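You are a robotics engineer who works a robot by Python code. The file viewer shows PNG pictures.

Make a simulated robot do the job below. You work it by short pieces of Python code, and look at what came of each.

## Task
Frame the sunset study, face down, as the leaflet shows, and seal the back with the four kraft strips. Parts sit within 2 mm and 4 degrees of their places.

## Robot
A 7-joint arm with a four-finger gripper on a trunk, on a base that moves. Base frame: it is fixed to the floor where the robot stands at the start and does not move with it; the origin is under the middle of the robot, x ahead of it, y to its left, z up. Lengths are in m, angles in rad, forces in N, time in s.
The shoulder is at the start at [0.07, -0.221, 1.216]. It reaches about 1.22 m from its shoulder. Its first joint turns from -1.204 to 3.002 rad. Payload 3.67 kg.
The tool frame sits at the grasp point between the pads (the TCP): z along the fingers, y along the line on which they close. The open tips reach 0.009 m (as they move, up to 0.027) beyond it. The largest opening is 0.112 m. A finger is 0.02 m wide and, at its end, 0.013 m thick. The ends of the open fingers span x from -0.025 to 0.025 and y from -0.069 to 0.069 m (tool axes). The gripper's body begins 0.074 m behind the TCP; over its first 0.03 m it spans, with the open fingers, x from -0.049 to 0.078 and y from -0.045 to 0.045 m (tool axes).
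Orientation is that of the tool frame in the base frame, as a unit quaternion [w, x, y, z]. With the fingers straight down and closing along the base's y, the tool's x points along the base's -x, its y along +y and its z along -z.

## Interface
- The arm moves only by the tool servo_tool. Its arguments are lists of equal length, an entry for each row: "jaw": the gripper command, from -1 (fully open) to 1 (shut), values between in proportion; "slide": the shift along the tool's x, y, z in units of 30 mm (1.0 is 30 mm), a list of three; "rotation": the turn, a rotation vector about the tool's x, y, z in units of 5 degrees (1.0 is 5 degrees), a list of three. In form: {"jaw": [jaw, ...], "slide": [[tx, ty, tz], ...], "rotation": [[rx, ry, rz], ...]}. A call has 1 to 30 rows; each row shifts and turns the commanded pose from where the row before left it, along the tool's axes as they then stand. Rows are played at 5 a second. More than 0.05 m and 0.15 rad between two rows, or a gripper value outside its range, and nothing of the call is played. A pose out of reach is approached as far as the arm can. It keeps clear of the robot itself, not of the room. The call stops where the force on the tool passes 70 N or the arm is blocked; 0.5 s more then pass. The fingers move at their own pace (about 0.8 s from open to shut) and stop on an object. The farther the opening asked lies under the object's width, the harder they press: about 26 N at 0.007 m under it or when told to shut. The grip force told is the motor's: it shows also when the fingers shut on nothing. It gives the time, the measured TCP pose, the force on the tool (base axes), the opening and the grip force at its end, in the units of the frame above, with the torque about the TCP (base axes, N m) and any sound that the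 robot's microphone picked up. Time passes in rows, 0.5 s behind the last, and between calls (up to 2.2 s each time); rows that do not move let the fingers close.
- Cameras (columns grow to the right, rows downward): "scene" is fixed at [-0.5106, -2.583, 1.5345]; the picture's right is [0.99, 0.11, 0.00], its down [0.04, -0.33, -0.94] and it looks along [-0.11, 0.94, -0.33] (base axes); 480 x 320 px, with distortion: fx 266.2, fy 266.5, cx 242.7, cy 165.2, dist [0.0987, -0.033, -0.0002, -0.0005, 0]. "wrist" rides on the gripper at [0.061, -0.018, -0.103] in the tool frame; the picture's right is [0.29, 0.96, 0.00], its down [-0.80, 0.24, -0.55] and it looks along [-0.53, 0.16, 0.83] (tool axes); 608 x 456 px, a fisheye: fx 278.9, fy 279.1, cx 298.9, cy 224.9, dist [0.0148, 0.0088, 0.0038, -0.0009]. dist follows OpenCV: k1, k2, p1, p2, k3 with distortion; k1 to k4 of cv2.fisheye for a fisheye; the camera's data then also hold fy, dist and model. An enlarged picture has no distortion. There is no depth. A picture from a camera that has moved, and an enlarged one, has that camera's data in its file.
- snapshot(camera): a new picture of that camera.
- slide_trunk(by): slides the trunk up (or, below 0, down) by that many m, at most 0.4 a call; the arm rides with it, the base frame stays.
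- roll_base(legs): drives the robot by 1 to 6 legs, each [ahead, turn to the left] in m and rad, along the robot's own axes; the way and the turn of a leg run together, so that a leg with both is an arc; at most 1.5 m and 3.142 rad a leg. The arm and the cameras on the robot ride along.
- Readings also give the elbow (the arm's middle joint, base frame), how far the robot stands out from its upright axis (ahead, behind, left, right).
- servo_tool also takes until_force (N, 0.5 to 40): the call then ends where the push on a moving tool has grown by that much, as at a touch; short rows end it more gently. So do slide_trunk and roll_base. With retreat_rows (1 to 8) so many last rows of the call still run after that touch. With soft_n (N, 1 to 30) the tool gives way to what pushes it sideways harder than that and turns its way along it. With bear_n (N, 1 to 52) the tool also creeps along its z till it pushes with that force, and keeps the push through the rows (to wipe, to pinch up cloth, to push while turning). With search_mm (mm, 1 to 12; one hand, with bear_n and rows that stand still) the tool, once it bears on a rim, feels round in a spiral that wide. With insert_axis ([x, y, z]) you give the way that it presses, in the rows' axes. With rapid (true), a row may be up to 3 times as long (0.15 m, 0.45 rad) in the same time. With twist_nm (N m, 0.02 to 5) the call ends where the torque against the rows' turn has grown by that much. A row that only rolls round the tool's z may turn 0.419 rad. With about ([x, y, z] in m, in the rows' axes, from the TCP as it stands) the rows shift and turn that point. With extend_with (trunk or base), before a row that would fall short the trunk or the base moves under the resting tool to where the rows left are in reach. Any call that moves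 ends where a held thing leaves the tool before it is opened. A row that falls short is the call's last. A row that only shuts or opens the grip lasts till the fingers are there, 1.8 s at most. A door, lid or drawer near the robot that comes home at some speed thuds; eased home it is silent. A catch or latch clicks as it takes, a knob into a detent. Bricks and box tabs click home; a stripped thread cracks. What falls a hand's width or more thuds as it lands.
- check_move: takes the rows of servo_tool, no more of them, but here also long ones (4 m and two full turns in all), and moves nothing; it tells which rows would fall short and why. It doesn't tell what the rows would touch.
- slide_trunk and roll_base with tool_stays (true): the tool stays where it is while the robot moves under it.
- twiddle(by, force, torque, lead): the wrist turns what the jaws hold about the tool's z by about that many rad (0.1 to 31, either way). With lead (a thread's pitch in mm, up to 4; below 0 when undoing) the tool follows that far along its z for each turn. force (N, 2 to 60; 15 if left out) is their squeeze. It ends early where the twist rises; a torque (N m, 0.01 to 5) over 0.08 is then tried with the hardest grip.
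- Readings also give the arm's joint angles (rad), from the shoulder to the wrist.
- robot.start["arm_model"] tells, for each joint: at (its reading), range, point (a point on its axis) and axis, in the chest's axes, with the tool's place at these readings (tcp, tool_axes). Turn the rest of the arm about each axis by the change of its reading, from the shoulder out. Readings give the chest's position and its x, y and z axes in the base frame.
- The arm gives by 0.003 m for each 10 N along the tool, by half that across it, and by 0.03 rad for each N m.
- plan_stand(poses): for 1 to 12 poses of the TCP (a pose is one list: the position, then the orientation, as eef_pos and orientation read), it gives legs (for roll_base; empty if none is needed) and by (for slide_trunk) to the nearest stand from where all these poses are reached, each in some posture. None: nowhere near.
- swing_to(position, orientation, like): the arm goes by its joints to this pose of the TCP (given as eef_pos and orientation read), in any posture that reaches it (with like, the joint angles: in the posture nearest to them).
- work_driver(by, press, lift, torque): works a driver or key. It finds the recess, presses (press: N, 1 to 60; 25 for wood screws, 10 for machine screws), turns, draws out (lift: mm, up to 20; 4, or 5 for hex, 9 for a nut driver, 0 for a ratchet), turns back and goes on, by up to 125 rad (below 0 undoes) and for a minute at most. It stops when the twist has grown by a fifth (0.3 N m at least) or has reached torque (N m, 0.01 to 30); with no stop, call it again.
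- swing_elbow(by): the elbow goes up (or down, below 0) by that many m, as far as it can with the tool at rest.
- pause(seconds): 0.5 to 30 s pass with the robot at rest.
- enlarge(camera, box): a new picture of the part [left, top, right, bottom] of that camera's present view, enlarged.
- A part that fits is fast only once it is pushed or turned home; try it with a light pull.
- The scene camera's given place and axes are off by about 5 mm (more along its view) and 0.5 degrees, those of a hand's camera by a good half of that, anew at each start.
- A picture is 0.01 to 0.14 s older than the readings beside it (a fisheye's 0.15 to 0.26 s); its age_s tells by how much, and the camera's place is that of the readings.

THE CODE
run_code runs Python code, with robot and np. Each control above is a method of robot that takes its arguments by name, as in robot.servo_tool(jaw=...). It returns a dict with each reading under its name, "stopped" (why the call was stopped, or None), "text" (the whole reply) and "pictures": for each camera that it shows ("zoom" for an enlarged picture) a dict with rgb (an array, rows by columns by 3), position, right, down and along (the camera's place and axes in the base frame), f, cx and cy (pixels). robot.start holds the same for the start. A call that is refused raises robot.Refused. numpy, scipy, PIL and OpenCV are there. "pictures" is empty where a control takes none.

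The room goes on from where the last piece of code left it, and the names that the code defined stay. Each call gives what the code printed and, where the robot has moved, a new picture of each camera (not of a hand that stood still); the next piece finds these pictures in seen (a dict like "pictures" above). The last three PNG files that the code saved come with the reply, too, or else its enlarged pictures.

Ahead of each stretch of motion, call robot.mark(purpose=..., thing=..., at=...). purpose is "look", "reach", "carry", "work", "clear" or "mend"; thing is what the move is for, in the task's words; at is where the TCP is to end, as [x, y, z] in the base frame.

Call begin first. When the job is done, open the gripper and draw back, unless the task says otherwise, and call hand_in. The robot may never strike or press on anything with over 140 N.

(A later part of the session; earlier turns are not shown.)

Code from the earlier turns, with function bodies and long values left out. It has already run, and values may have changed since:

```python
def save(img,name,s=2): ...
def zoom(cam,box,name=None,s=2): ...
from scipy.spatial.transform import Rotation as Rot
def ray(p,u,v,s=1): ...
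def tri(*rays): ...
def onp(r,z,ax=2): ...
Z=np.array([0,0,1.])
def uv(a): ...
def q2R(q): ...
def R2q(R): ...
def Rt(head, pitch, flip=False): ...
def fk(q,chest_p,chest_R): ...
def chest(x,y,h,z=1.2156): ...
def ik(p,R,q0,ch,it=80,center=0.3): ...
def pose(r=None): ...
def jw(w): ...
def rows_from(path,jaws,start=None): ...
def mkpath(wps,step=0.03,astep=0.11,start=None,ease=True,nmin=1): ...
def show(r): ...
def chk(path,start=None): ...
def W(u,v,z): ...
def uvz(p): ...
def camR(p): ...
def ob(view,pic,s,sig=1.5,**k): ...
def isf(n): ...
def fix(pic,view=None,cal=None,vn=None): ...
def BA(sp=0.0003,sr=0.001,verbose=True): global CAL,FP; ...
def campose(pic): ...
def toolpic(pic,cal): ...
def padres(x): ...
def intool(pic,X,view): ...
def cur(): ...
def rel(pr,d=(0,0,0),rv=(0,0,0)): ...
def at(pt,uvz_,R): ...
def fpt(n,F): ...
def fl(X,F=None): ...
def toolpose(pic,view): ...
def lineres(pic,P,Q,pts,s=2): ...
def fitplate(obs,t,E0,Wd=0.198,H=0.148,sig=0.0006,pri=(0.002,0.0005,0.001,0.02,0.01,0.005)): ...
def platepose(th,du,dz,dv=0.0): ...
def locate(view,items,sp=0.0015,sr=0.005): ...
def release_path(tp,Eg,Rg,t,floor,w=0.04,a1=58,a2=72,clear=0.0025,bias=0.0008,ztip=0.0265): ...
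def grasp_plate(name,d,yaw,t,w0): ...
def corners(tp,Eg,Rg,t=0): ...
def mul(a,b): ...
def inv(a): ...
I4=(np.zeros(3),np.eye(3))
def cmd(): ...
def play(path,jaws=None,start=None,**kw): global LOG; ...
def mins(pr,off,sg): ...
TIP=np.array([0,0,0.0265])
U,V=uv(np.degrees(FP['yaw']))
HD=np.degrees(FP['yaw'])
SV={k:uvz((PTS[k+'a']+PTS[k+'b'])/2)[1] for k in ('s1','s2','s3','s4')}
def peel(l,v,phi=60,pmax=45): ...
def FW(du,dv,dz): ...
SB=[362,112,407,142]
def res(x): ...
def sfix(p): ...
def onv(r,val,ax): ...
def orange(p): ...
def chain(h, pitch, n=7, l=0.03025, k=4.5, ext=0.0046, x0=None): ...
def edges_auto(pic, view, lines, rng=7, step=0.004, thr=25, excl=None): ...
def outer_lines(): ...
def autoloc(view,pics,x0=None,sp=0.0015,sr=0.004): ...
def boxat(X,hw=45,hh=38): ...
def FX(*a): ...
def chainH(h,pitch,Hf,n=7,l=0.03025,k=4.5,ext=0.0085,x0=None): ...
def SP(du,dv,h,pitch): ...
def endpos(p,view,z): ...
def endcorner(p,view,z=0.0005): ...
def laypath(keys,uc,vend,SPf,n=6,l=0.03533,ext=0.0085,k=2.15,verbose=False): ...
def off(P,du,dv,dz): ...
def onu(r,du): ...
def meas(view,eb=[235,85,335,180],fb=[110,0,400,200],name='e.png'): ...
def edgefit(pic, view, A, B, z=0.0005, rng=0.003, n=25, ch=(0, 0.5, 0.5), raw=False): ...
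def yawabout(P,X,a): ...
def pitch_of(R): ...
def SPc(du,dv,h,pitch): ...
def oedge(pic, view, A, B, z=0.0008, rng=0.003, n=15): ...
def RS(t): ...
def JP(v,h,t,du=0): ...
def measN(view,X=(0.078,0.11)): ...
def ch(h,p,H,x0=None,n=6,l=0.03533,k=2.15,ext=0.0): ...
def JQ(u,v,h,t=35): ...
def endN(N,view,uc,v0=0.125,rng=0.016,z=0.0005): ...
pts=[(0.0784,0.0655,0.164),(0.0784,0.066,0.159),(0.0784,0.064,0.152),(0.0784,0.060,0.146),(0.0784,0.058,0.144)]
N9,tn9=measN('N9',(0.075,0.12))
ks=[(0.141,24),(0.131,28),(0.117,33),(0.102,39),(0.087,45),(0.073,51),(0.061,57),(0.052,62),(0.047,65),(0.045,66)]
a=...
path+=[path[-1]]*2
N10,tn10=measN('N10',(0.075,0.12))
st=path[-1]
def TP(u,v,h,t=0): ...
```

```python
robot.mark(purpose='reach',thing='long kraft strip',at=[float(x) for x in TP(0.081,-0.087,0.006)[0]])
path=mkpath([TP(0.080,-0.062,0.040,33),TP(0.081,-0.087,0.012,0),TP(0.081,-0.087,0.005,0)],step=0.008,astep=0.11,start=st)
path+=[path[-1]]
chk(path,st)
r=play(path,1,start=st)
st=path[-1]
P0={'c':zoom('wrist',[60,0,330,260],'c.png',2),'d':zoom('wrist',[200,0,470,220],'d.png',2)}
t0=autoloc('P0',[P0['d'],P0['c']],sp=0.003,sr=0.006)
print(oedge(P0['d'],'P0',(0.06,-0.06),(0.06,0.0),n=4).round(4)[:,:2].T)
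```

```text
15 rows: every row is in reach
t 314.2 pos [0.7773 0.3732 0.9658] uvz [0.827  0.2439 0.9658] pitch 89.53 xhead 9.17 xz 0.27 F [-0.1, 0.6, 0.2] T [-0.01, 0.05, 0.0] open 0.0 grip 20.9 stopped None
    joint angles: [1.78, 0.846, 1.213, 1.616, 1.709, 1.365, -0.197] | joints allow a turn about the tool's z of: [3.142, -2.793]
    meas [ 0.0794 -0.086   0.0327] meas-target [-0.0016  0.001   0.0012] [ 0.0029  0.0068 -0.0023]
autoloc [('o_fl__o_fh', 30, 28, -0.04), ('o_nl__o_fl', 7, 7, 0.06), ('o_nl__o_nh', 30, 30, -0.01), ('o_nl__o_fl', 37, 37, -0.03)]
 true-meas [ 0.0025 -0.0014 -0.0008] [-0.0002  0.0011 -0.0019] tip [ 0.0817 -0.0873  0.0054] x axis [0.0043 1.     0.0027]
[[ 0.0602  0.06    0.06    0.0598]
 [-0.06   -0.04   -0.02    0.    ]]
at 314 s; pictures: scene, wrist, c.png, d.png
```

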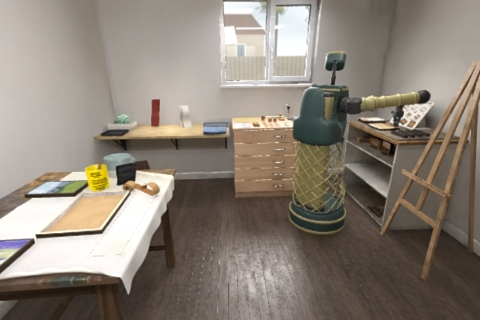

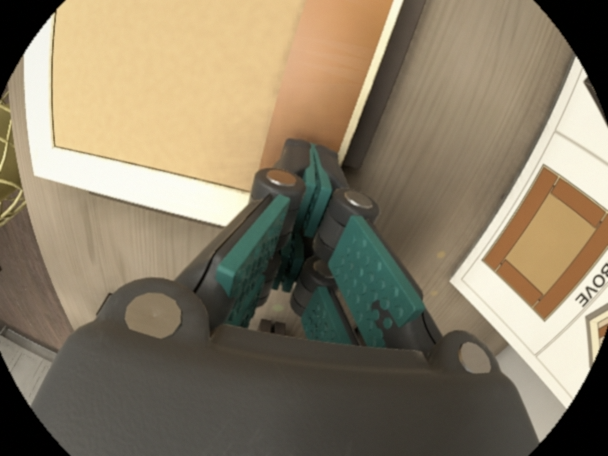

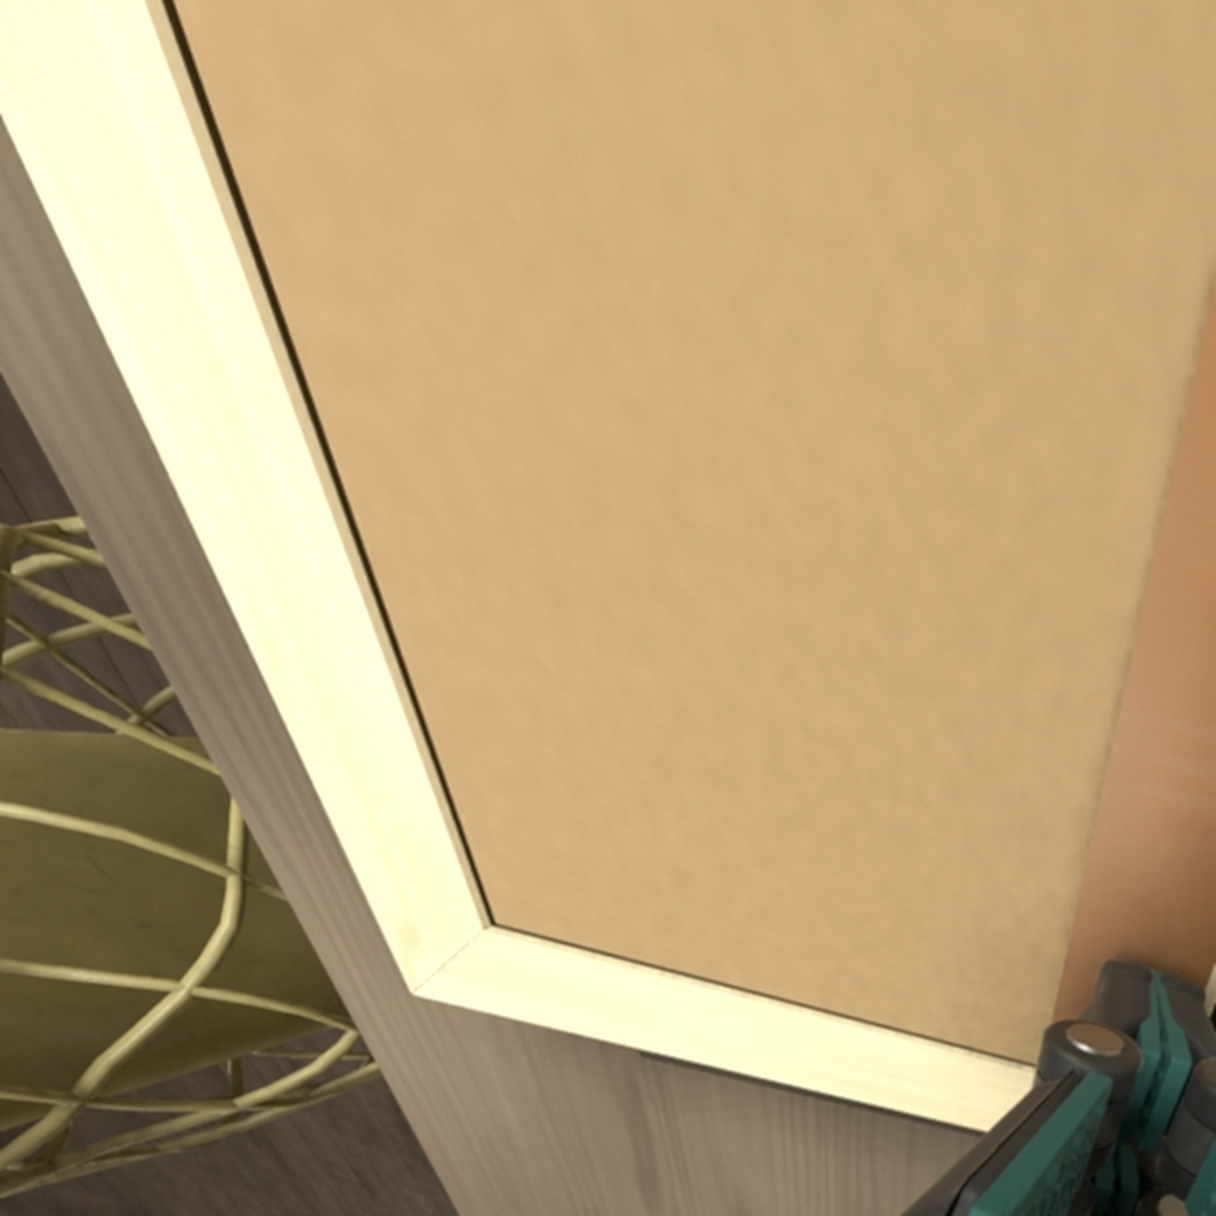

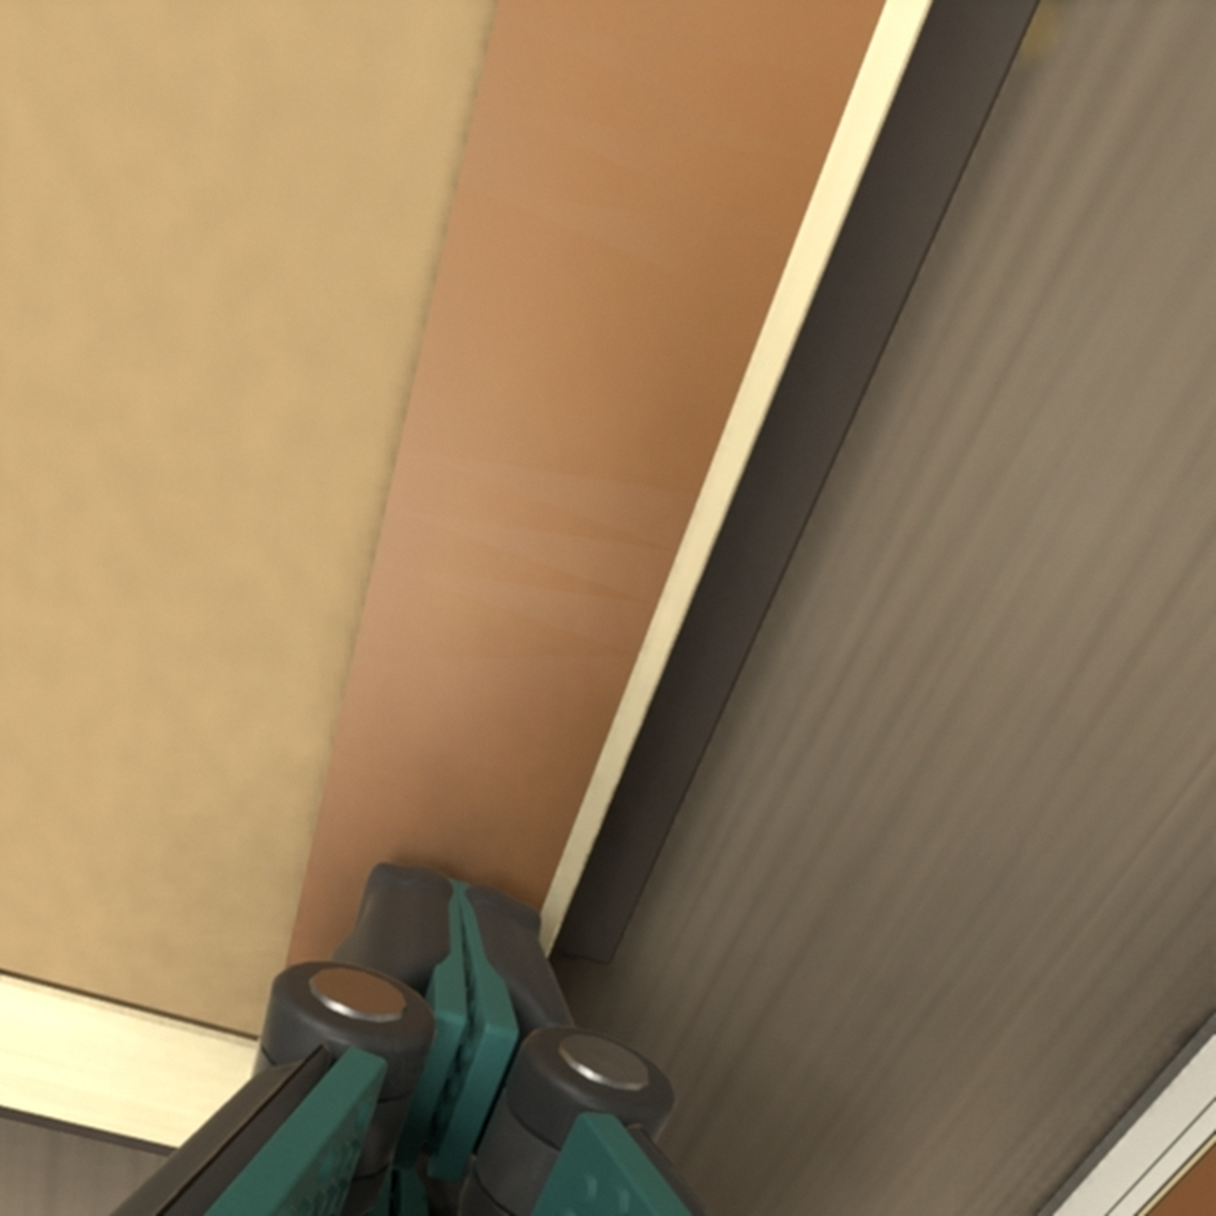

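```python
robot.mark(purpose='work',thing='long kraft strip',at=[float(x) for x in TP(0.081,-0.087,0.001)[0]])
path=[TP(0.081,-0.087,h_) for h_ in (0.003,0.0012,0.0,-0.0012,-0.0024,-0.0034,-0.0034,-0.0034)]
r=play(path,1,start=st);st=path[-1]
print([l for l in r['text'].split('\n') if 'sound' in l.lower() or 'heard' in l.lower()])
s=zoom('scene',SB,'s.png',2.5)
```

```text
t 315.9 pos [0.7768 0.373  0.959 ] uvz [0.8265 0.2438 0.959 ] pitch 89.54 xhead 9.08 xz 0.35 F [2.6, 1.5, 2.5] T [-0.05, -0.07, 0.03] open 0.0 grip 18.7 stopped None
    mean force: [0.95, 0.98, 3.27] | joint angles: [1.775, 0.846, 1.21, 1.618, 1.703, 1.354, -0.195] | joints allow a turn about the tool's z of: [3.142, -2.793]
    meas [ 0.08   -0.0861  0.0264] meas-target [-0.001   0.0009  0.0033] [ 0.0043  0.0025 -0.0012]
[]
at 316 s; pictures: scene, wrist, s.png
```

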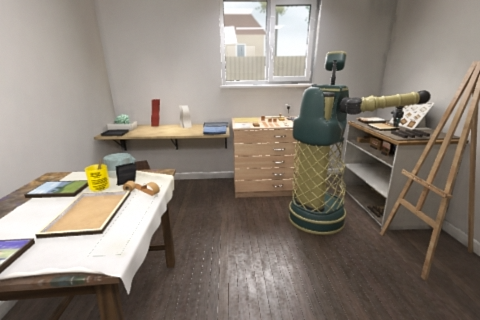

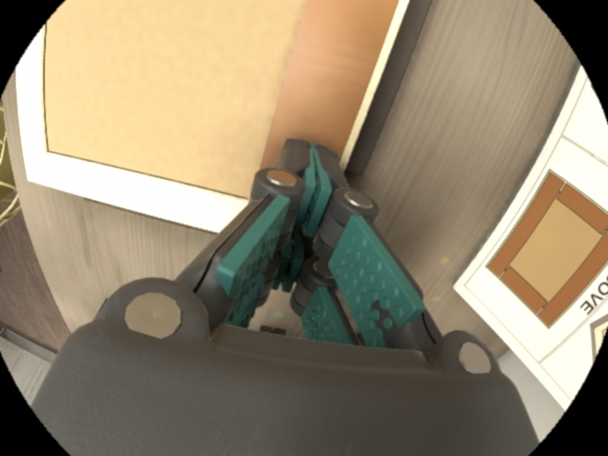

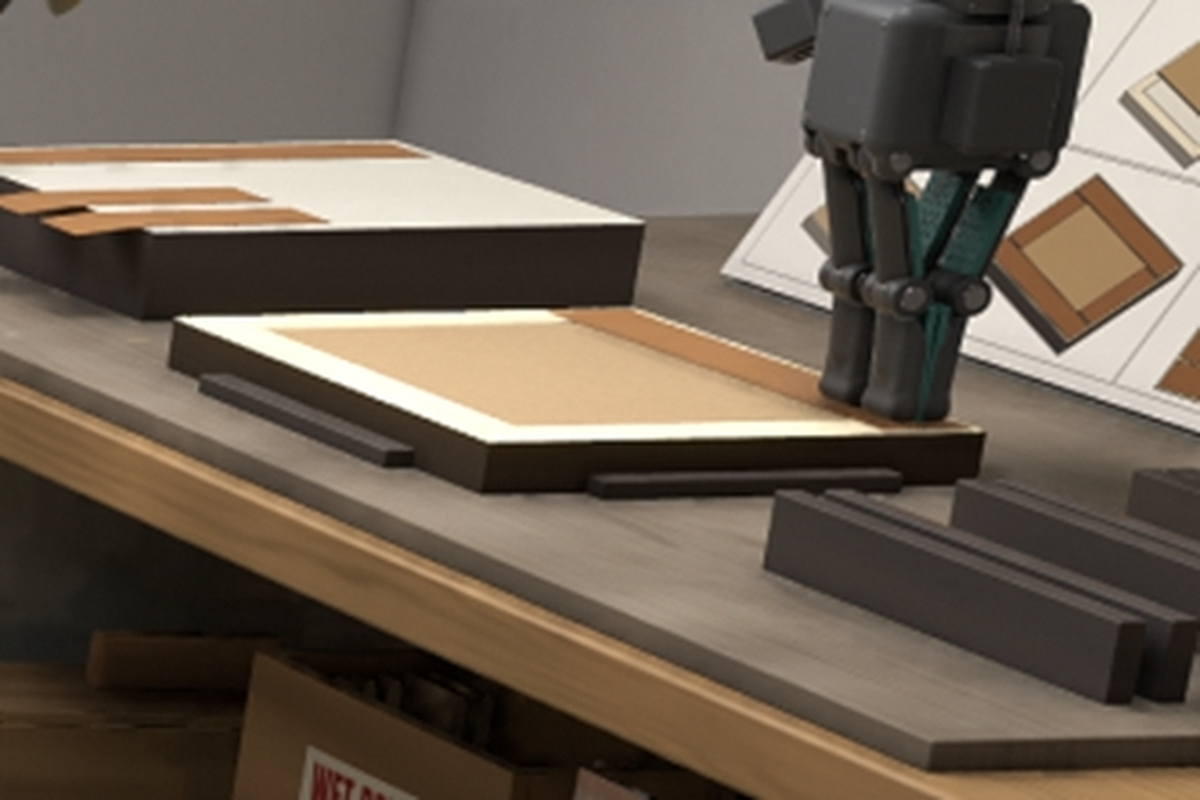

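```python
def cop(r):
    F=uvz(np.array(r['wrist_force']));T=uvz(np.array(r['ft_torque']));F=np.array(F);T=np.array(T)
    print('  F',F,'cop du %.4f dv %.4f'%(-(T[1]+0.0265*F[0])/F[2],(T[0]-0.0265*F[1])/F[2]),[l for l in r['text'].split('\n') if 'sound' in l.lower() or 'heard' in l.lower()])
path=[TP(0.081,-0.087,h_) for h_ in (-0.005,-0.0065,-0.008,-0.009,-0.009,-0.009)]
r=play(path,1,start=st);st=path[-1];cop(r)
s=zoom('scene',SB,'s.png',2.5)
```

```text
t 317.2 pos [0.7766 0.373  0.9588] uvz [0.8263 0.2439 0.9588] pitch 89.74 xhead 9.17 xz 0.24 F [1.7, -1.5, 15.3] T [-0.13, -0.04, 0.0] open 0.0 grip 18.5 stopped None
    mean force: [1.87, -0.27, 14.76] | joint angles: [1.775, 0.845, 1.206, 1.618, 1.698, 1.353, -0.192] | joints allow a turn about the tool's z of: [3.142, -2.793]
    meas [ 0.0797 -0.0852  0.0262] meas-target [-0.0013  0.0018  0.0087] [ 0.0028 -0.0023 -0.0025]
  F [ 1.4379 -1.7528 15.3   ] cop du -0.0013 dv -0.0058 []
at 317 s; pictures: scene, wrist, s.png
```

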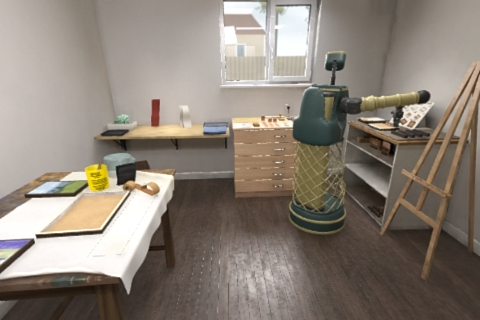

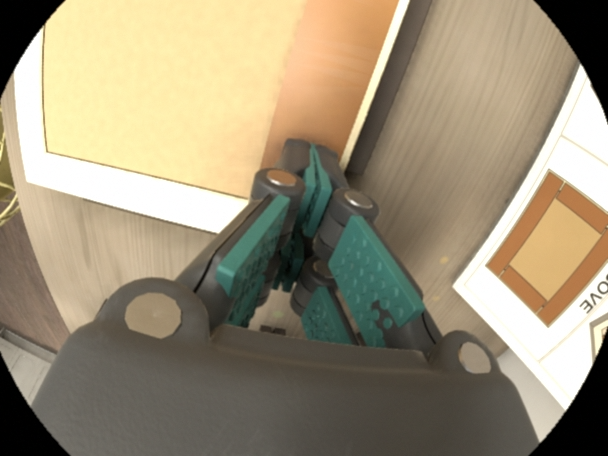

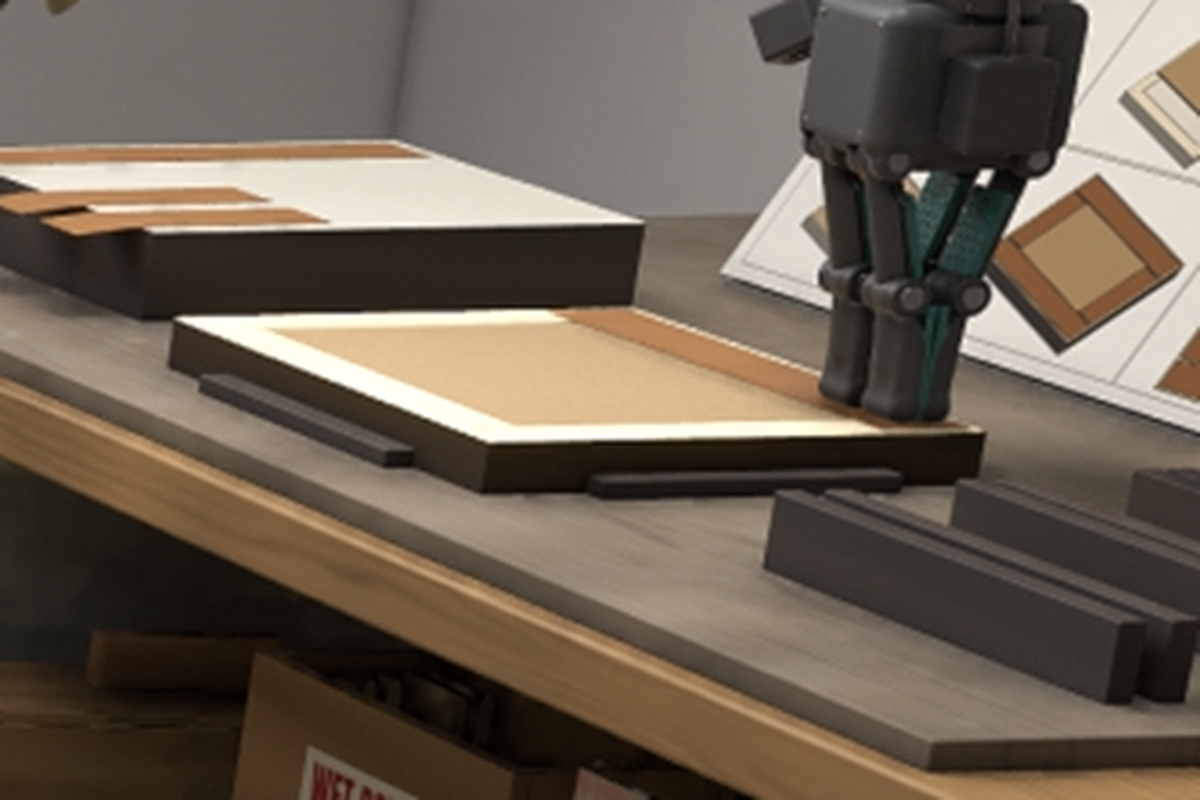

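```python
def dab(Pf,a,b,st,deep=-0.012):
    # Pf(s,h): pose; from pressed at a to pressed at b
    seq=[(0,-0.003),(0,0.004),(0.2,0.008),(0.6,0.009),(0.92,0.007),(1,0.004),(1,0.001),(1,-0.0015),(1,-0.005),(1,-0.009),(1,deep),(1,deep),(1,deep)]
    path=[Pf(a+(b-a)*f,h_) for f,h_ in seq]
    r=play(path,1,start=st);cop(r);return path[-1]
Pf=lambda v_,h_:TP(0.081,v_,h_)
robot.mark(purpose='work',thing='long kraft strip',at=[float(x) for x in Pf(-0.018,0.001)[0]])
st=dab(Pf,-0.087,-0.018,st)
s=zoom('scene',SB,'s.png',2.5)
```

```text
t 319.9 pos [0.767  0.441  0.9595] uvz [0.8277 0.3125 0.9595] pitch 89.77 xhead 9.17 xz 0.15 F [2.8, -0.3, 20.7] T [-0.19, -0.11, 0.01] open 0.0 grip 18.9 stopped None
    mean force: [3.0, -0.53, 19.68] | joint angles: [1.744, 0.716, 1.234, 1.501, 1.717, 1.356, -0.18] | joints allow a turn about the tool's z of: [3.142, -2.793]
    meas [ 0.0792 -0.0161  0.0268] meas-target [-0.0018  0.0019  0.0123] [ 0.0028 -0.0025 -0.0009]
  F [ 2.7159 -0.7444 20.7   ] cop du 0.0003 dv -0.0090 []
at 320 s; pictures: scene, wrist, s.png
```

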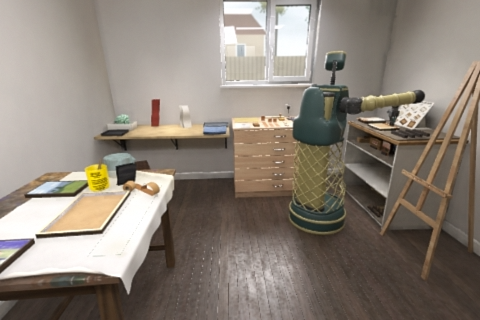

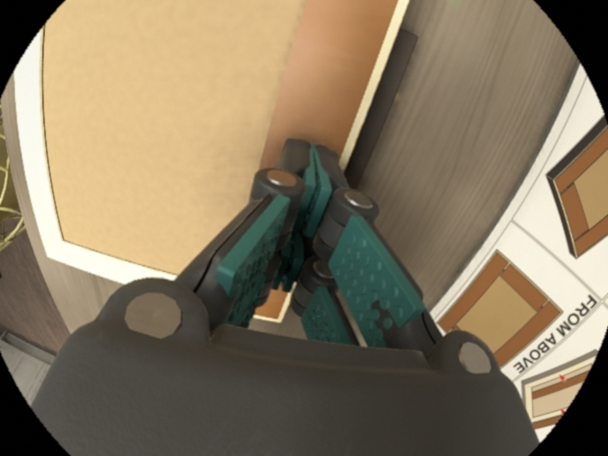

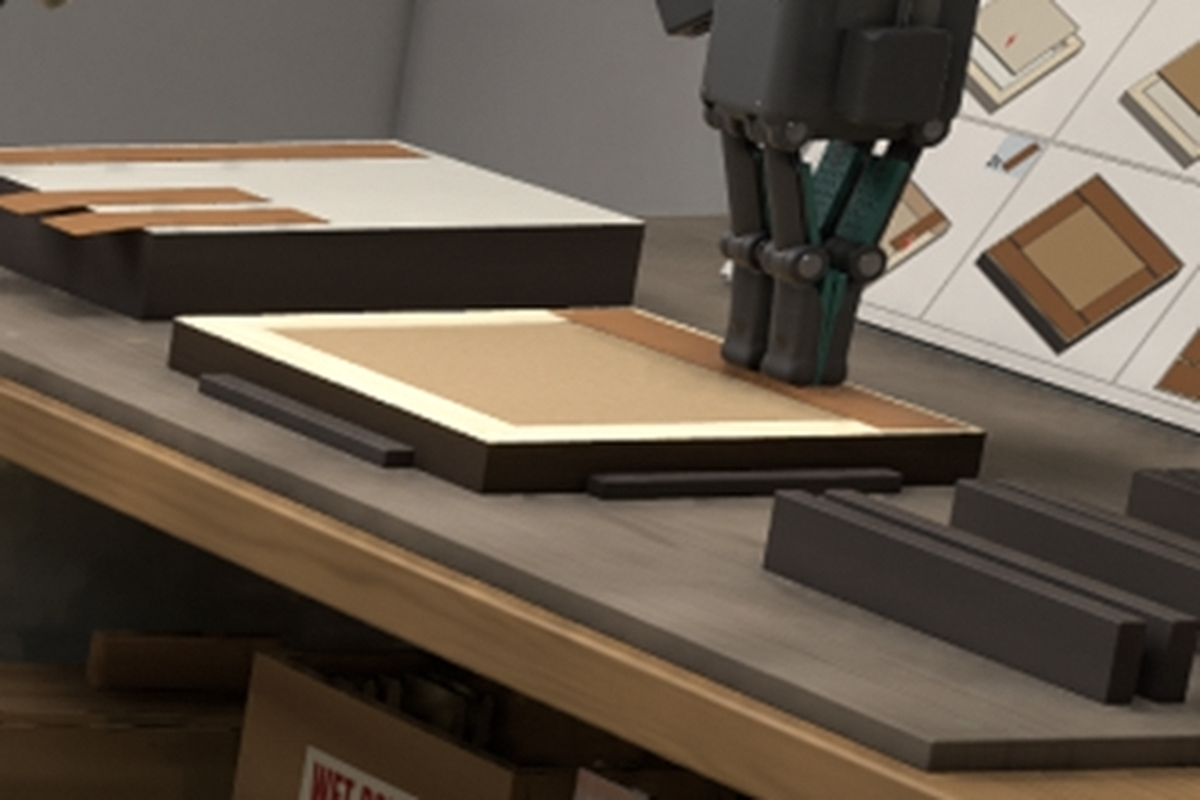

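```python
path=[TP(0.081,-0.018,-0.012,-0.4),TP(0.081,-0.018,-0.012,-0.7),TP(0.081,-0.018,-0.012,-0.7)]
r=play(path,1,start=st);st=path[-1];cop(r)
Pf=lambda v_,h_:TP(0.081,v_,h_,-0.35)
robot.mark(purpose='work',thing='long kraft strip',at=[float(x) for x in Pf(0.051,0.001)[0]])
st=dab(Pf,-0.018,0.051,st)
s=zoom('scene',SB,'s.png',2.5)
```

```text
t 320.6 pos [0.767  0.4412 0.9595] uvz [0.8277 0.3127 0.9595] pitch 89.74 xhead 9.08 xz -0.10 F [4.1, -0.9, 20.3] T [0.03, -0.05, 0.04] open 0.0 grip 18.7 stopped None
    joint angles: [1.744, 0.714, 1.232, 1.497, 1.719, 1.361, -0.18] | joints allow a turn about the tool's z of: [3.142, -2.793]
    meas [ 0.0786 -0.0158  0.0269] meas-target [-0.0024  0.0019  0.0124] [ 0.0092 -0.003  -0.0039]
  F [ 3.903  -1.5448 20.3   ] cop du -0.0024 dv 0.0031 []
t 323.3 pos [0.755  0.509  0.9594] uvz [0.8267 0.3816 0.9594] pitch 89.84 xhead 9.08 xz -0.01 F [0.5, -1.2, 19.8] T [0.03, -0.02, 0.04] open 0.0 grip 18.4 stopped None
    mean force: [0.55, -1.31, 19.07] | joint angles: [1.724, 0.581, 1.241, 1.361, 1.749, 1.361, -0.187] | joints allow a turn about the tool's z of: [3.142, -2.793]
    meas [0.0796 0.0518 0.0264] meas-target [-0.0014  0.0006  0.0119] [ 0.005  -0.0008 -0.0012]
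  F [ 0.3014 -1.2646 19.8   ] cop du 0.0008 dv 0.0030 []
at 323 s; pictures: scene, wrist, s.png
```

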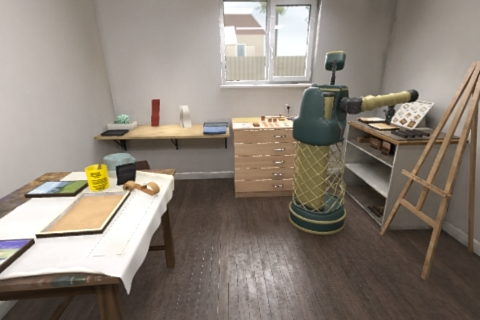

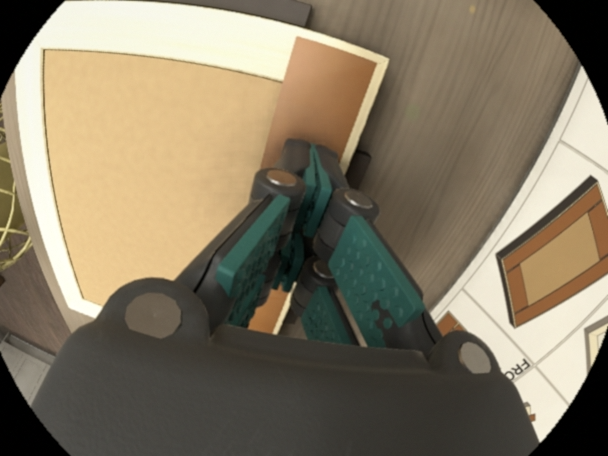

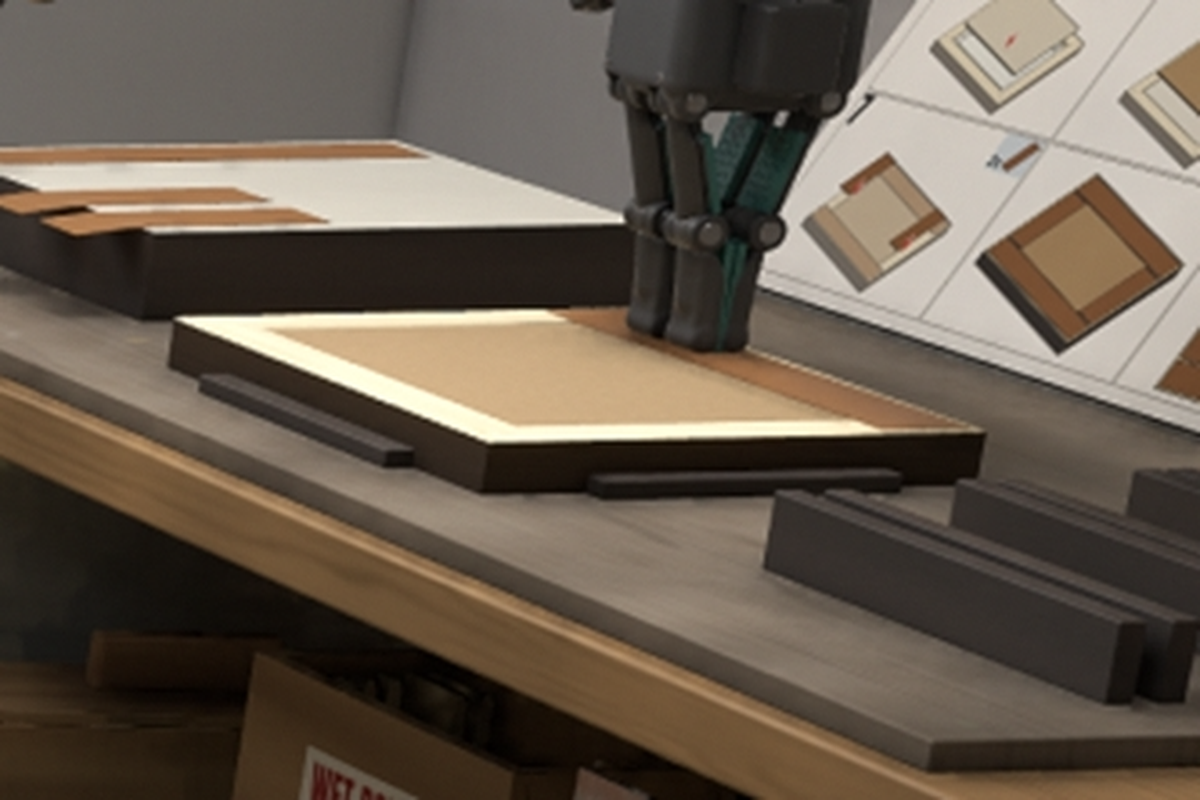

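```python
robot.mark(purpose='work',thing='long kraft strip',at=[float(x) for x in Pf(0.09,0.001)[0]])
st=dab(Pf,0.051,0.090,st)
s=zoom('scene',SB,'s.png',2.5)
P1={'c':zoom('wrist',[60,0,330,200]),'d':zoom('wrist',[200,0,470,220]),'e':zoom('wrist',[260,85,385,190],'e.png',2)}
t1=autoloc('P1',[P1['d'],P1['c']],sp=0.003,sr=0.006);endN(P1,'P1',0.078,0.12,0.003)
```

```text
t 326.0 pos [0.7486 0.5496 0.9587] uvz [0.8269 0.4227 0.9587] pitch 89.74 xhead 9.08 xz -0.10 F [-0.1, -2.3, 17.0] T [-0.01, 0.02, 0.05] open 0.0 grip 18.4 stopped None
    mean force: [-0.64, -1.68, 17.22] | joint angles: [1.7, 0.506, 1.265, 1.269, 1.752, 1.379, -0.201] | joints allow a turn about the tool's z of: [3.665, -2.793]
    meas [0.0785 0.0907 0.027 ] meas-target [-0.0025  0.0006  0.0125] [ 0.0043 -0.0006 -0.0025]
  F [-0.4669 -2.2543 17.    ] cop du -0.0005 dv 0.0031 []
autoloc [('o_fl__o_fh', 4, 4, 0.07), ('o_nh__o_fh', 20, 20, 0.23), ('o_nh__o_fh', 46, 46, -0.1)]
 true-meas [0.0014 0.0004 0.0003] [ 0.0002 -0.0008 -0.0011] tip [0.08   0.0911 0.0008] x axis [ 0.0037  1.     -0.0016]
END v 0.1210 yaw 0.0055  u centre 0.0769
at 326 s; pictures: scene, wrist, s.png, e.png
```

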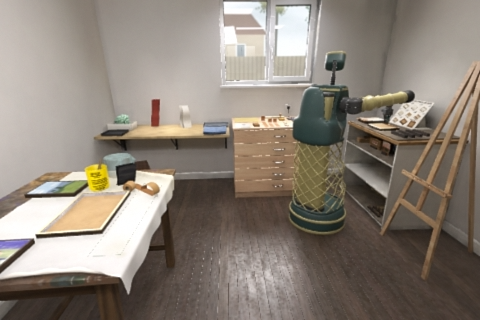

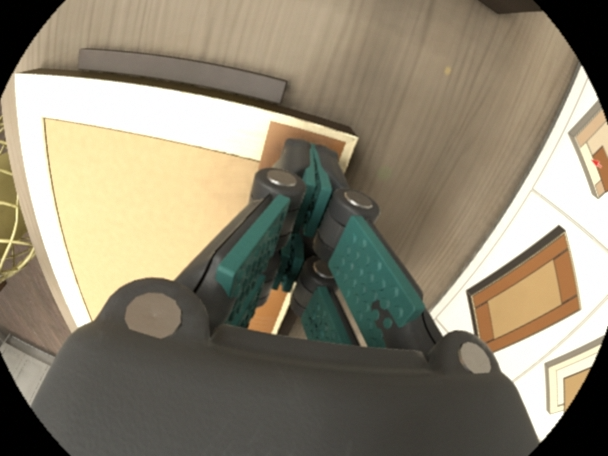

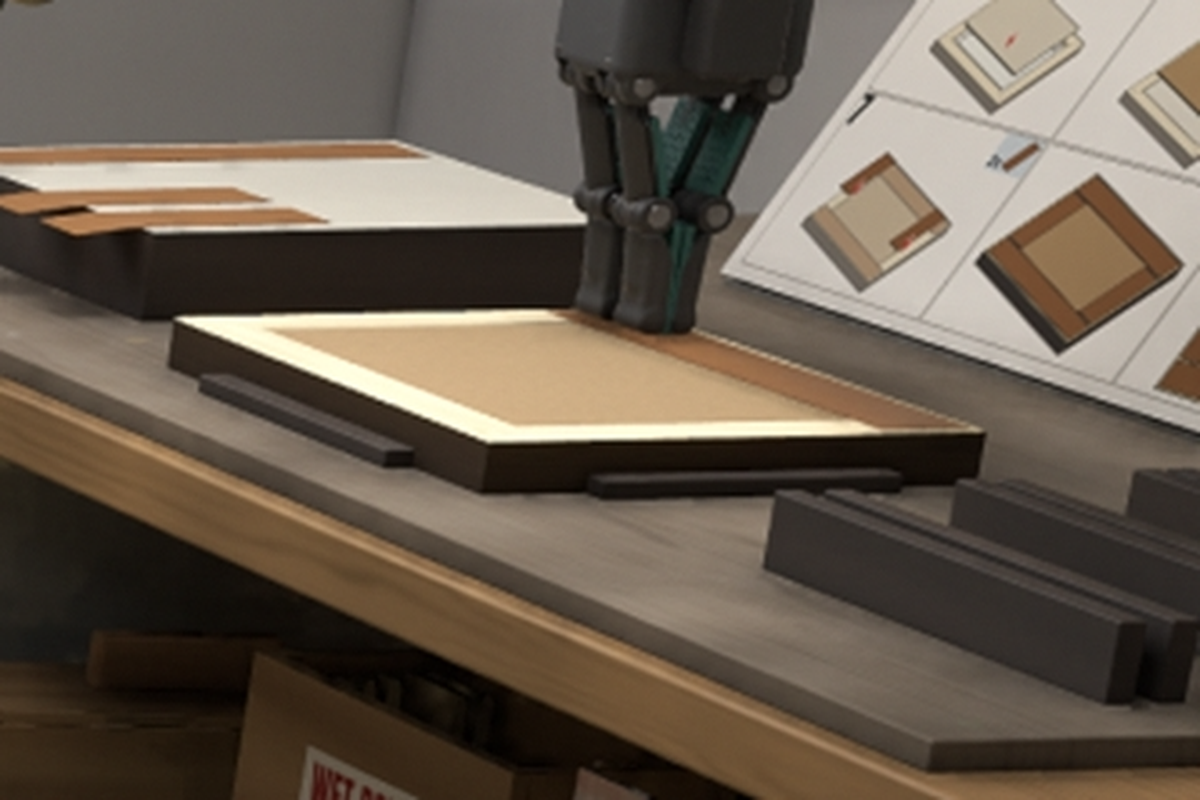

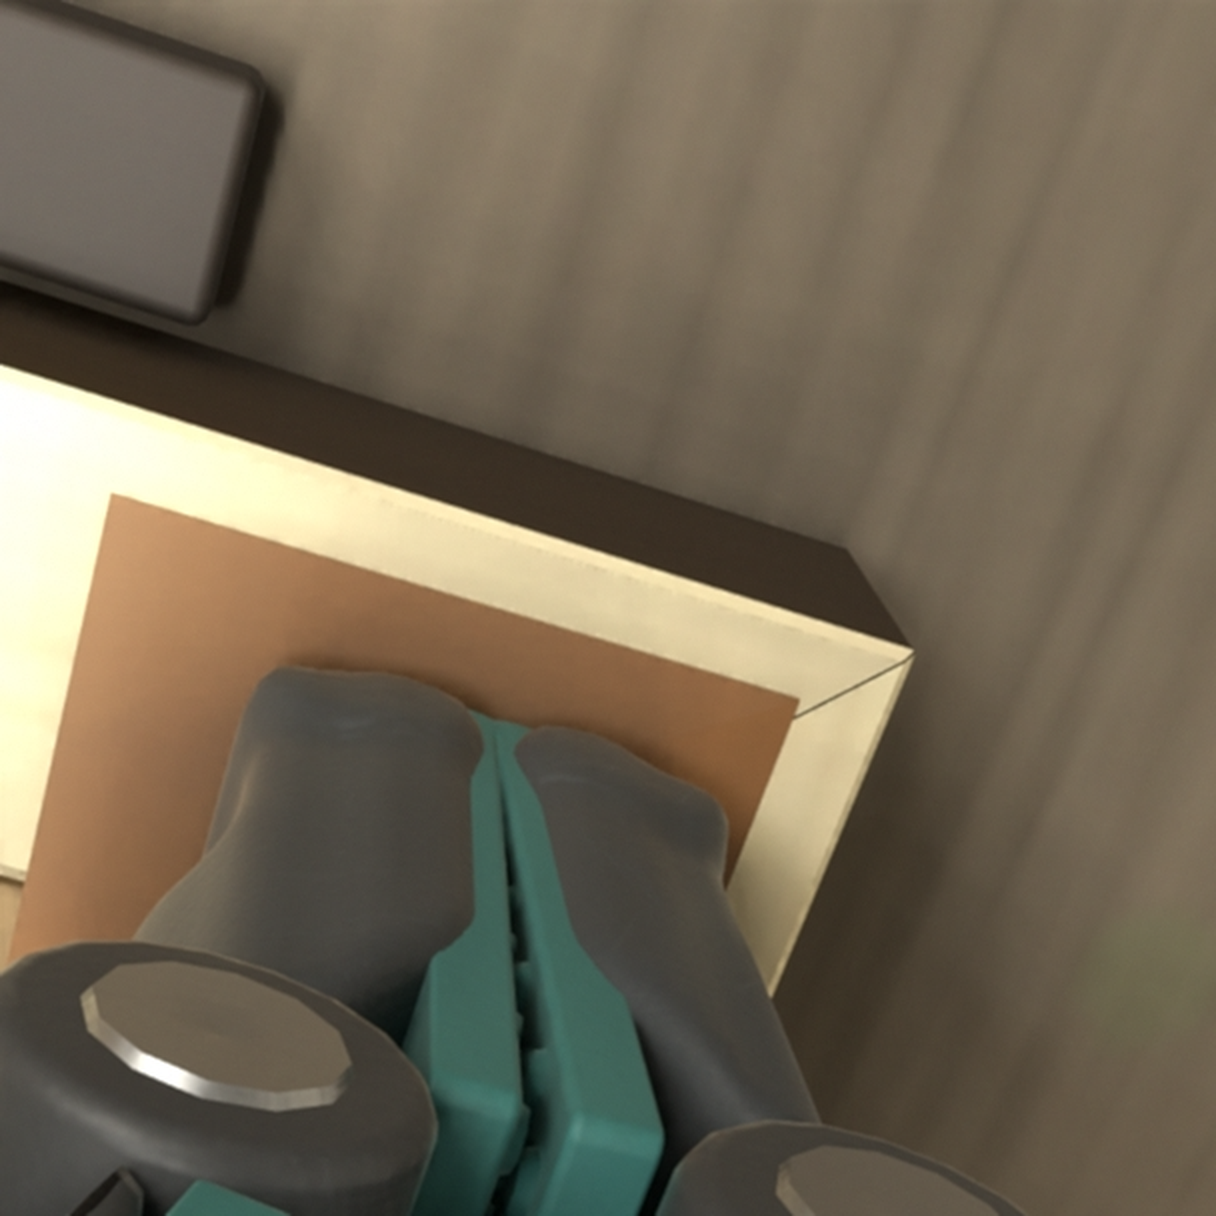

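```python
print(SV)
v4=SV['s4'] if isinstance(SV,dict) else SV[3]
A0=at(TIP,(0.632,v4,0.958),Rt(HD,18,True))
wps=[TP(0.081,0.09,0.02,0),at(TIP,(0.76,0.52,1.01),Rt(HD,65,True)),at(TIP,(0.665,0.66,1.01),Rt(HD,35,True)),at(TIP,(0.632,v4-0.005,0.978),Rt(HD,21,True)),A0]
path=mkpath(wps,step=0.035,astep=0.11,start=st)
print(len(path))
rr=chk(path+[at(TIP,(0.652,v4,0.9535),Rt(HD,11,True)),at(TIP,(0.6783,v4,0.9535),Rt(HD,8,True)),peel(0.05,v4),peel(0.12,v4),peel(0.21,v4)],st)
```

```text
{'s1': np.float64(0.5762742467254174), 's2': np.float64(0.6279698574785649), 's3': np.float64(0.6797864305466187), 's4': np.float64(0.7313034072940331)}
15
20 rows: every row is in reach
at 326 s; pictures: scene, wrist
```

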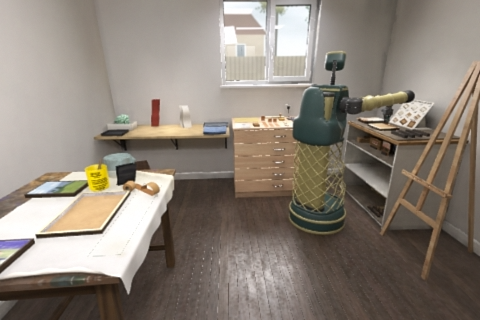

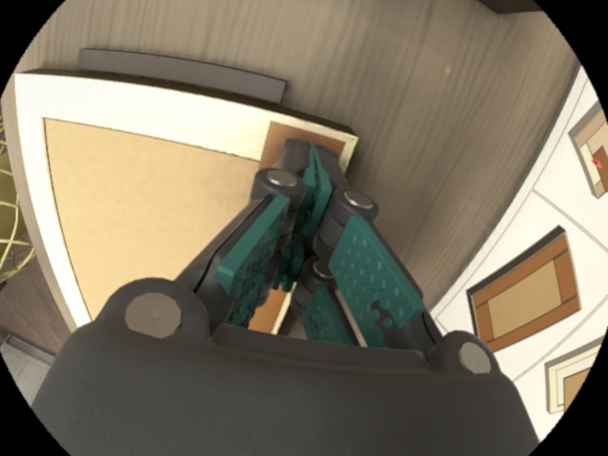

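```python
robot.mark(purpose='reach',thing='second long kraft strip',at=[float(x) for x in at(TIP,(0.6783,v4,0.9535),Rt(HD,8,True))[0]])
p0=[Pf(0.09,-0.003),Pf(0.09,0.008)]
path=p0+mkpath([TP(0.078,0.098,0.03,0)]+wps[1:],step=0.032,astep=0.10,start=p0[-1])
path+=[path[-1]]
r=play(path,[1,1]+[jw(0.024)]*(len(path)-2),start=st);st=path[-1];LOG=[(I4,cur())]
w=zoom('wrist',[215,90,400,270],'w.png',2)
s=zoom('scene',[350,108,390,135],'s.png',2.5)
```

```text
t 330.3 pos [0.48   0.8202 0.9698] uvz [0.6051 0.7328 0.9698] pitch 18.07 xhead 9.47 xz -0.06 F [0.4, 0.4, 0.2] T [0.01, 0.01, 0.03] open 0.0237 grip 0.1 stopped None
    joint angles: [1.7, -0.323, 0.901, 1.019, 0.916, 1.604, 0.552] | joints allow a turn about the tool's z of: [3.142, -1.396]
    meas [-0.1415  0.4028  0.039 ] meas-target [-0.0006  0.0014  0.0055] [-0.0004  0.001   0.0042]
at 330 s; pictures: scene, wrist, w.png, s.png
```

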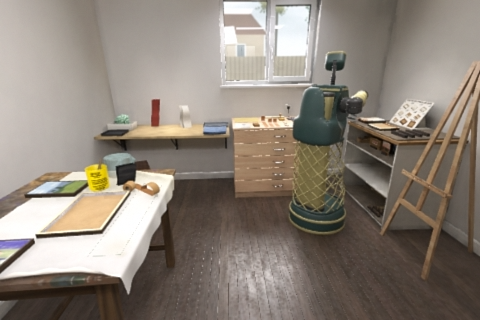

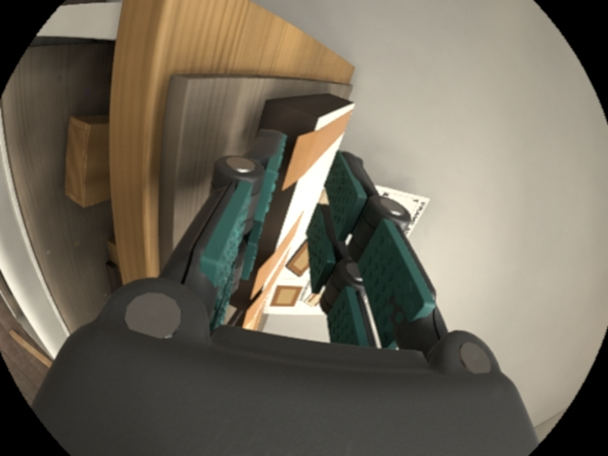

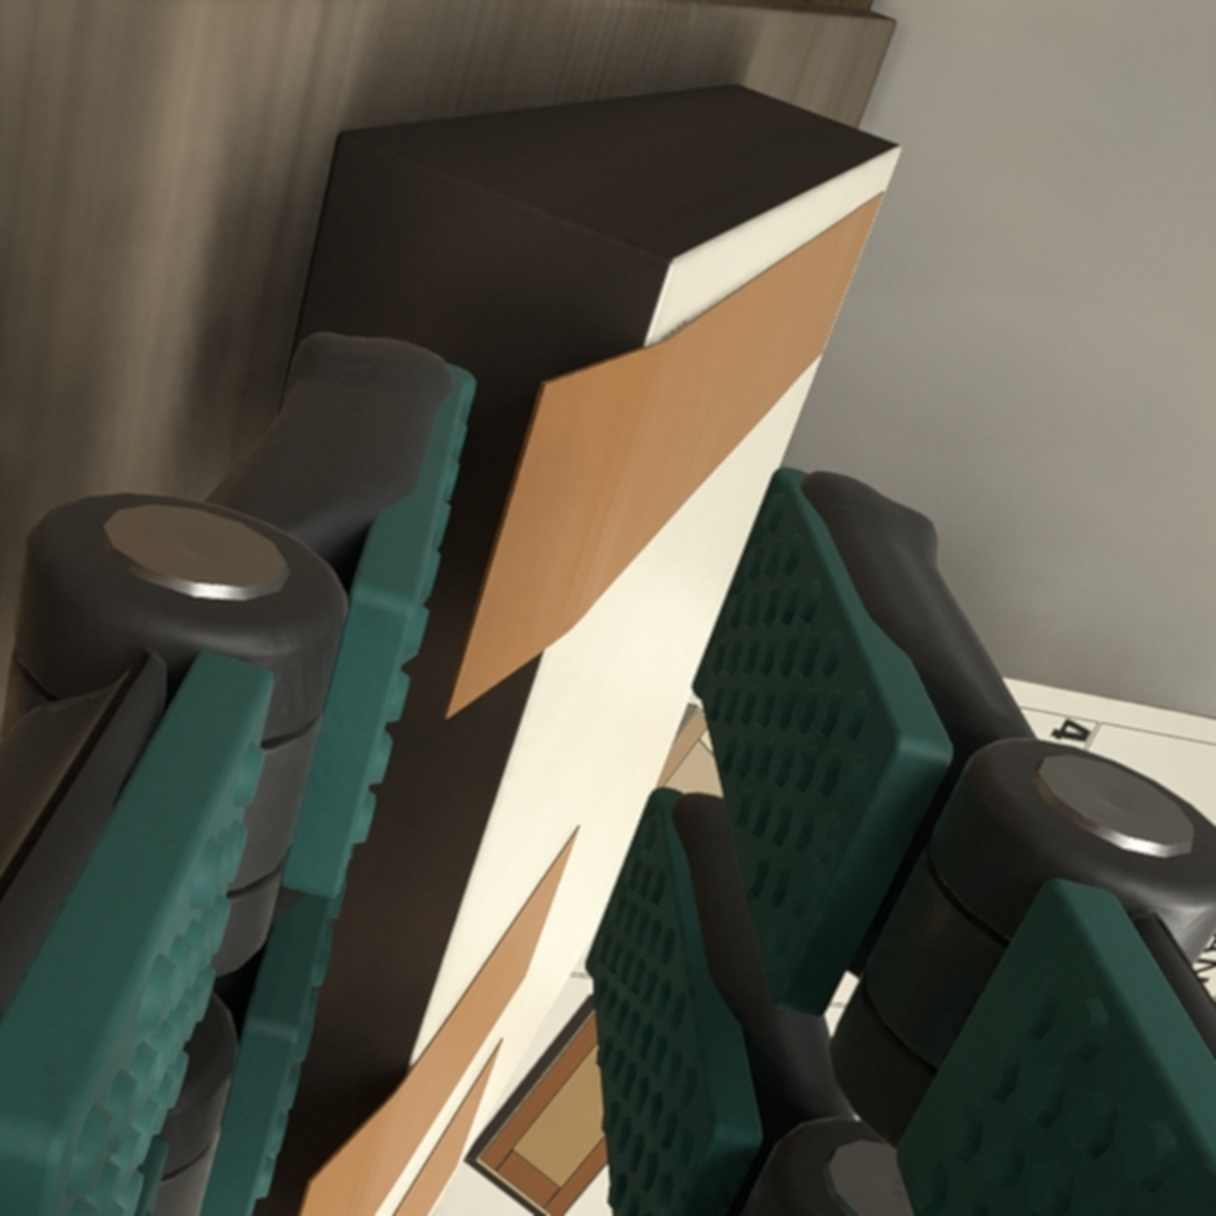

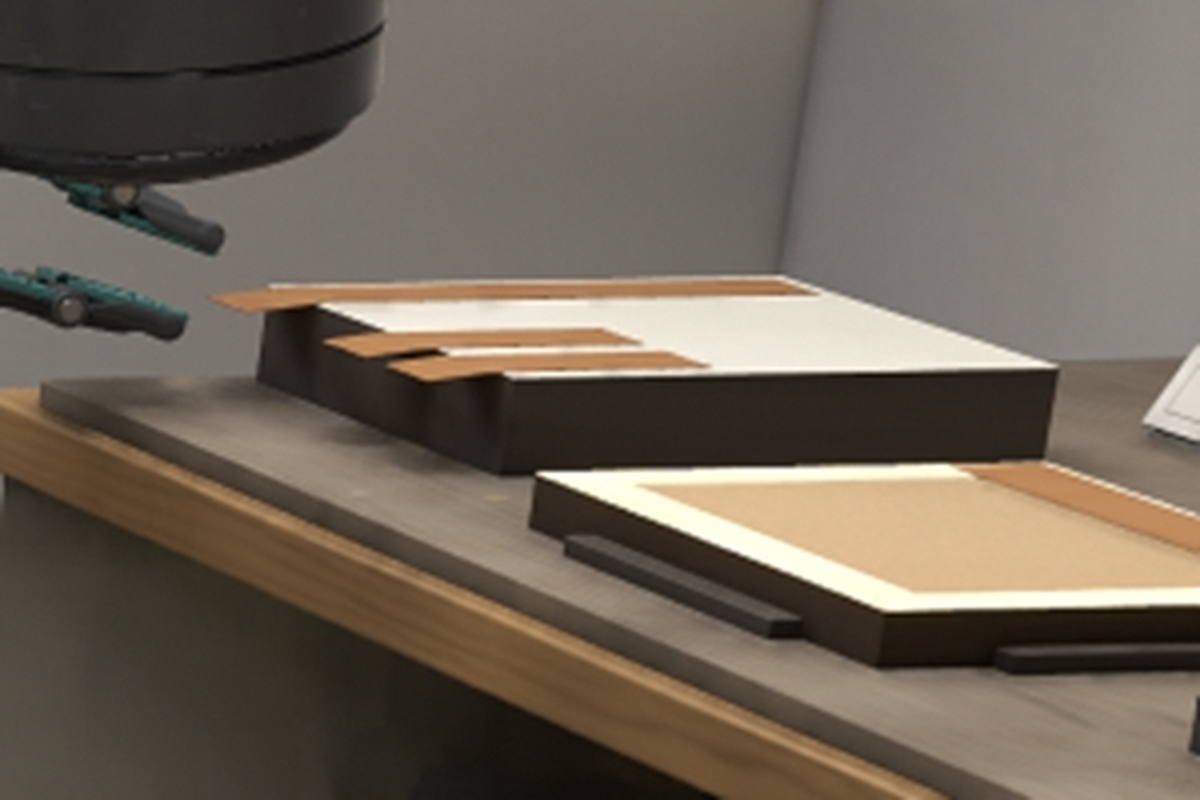

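```python
def two(pic,p1,p2,D):
    g=fix(pic);o,d1=ray(g,*p1,2);o,d2=ray(g,*p2,2);t=np.linalg.lstsq(np.c_[d1,-d2],D,rcond=None)[0];return uvz(o+t[0]*d1),uvz(o+t[1]*d2)
print(two(w,(541,382),(445,718),V*0.036))
g=fix(w);print(uvz(onv(ray(g,671,261,2),0.6827,U)),uvz(onv(ray(g,647,346,2),0.6827,U)),uvz(onv(ray(g,541,382,2),0.6525,U)),uvz(onv(ray(g,445,718,2),0.6525,U)))
c=cur();print(uvz(c[0]+c[1]@TIP))
```

```text
(array([0.6559, 0.7515, 0.9499]), array([0.656 , 0.7155, 0.9502]))
[0.6827 0.7608 0.953 ] [0.6827 0.752  0.9534] [0.6525 0.7524 0.9507] [0.6525 0.7173 0.951 ]
[0.6314 0.7328 0.9635]
at 330 s; pictures: none, as the robot has not moved
```

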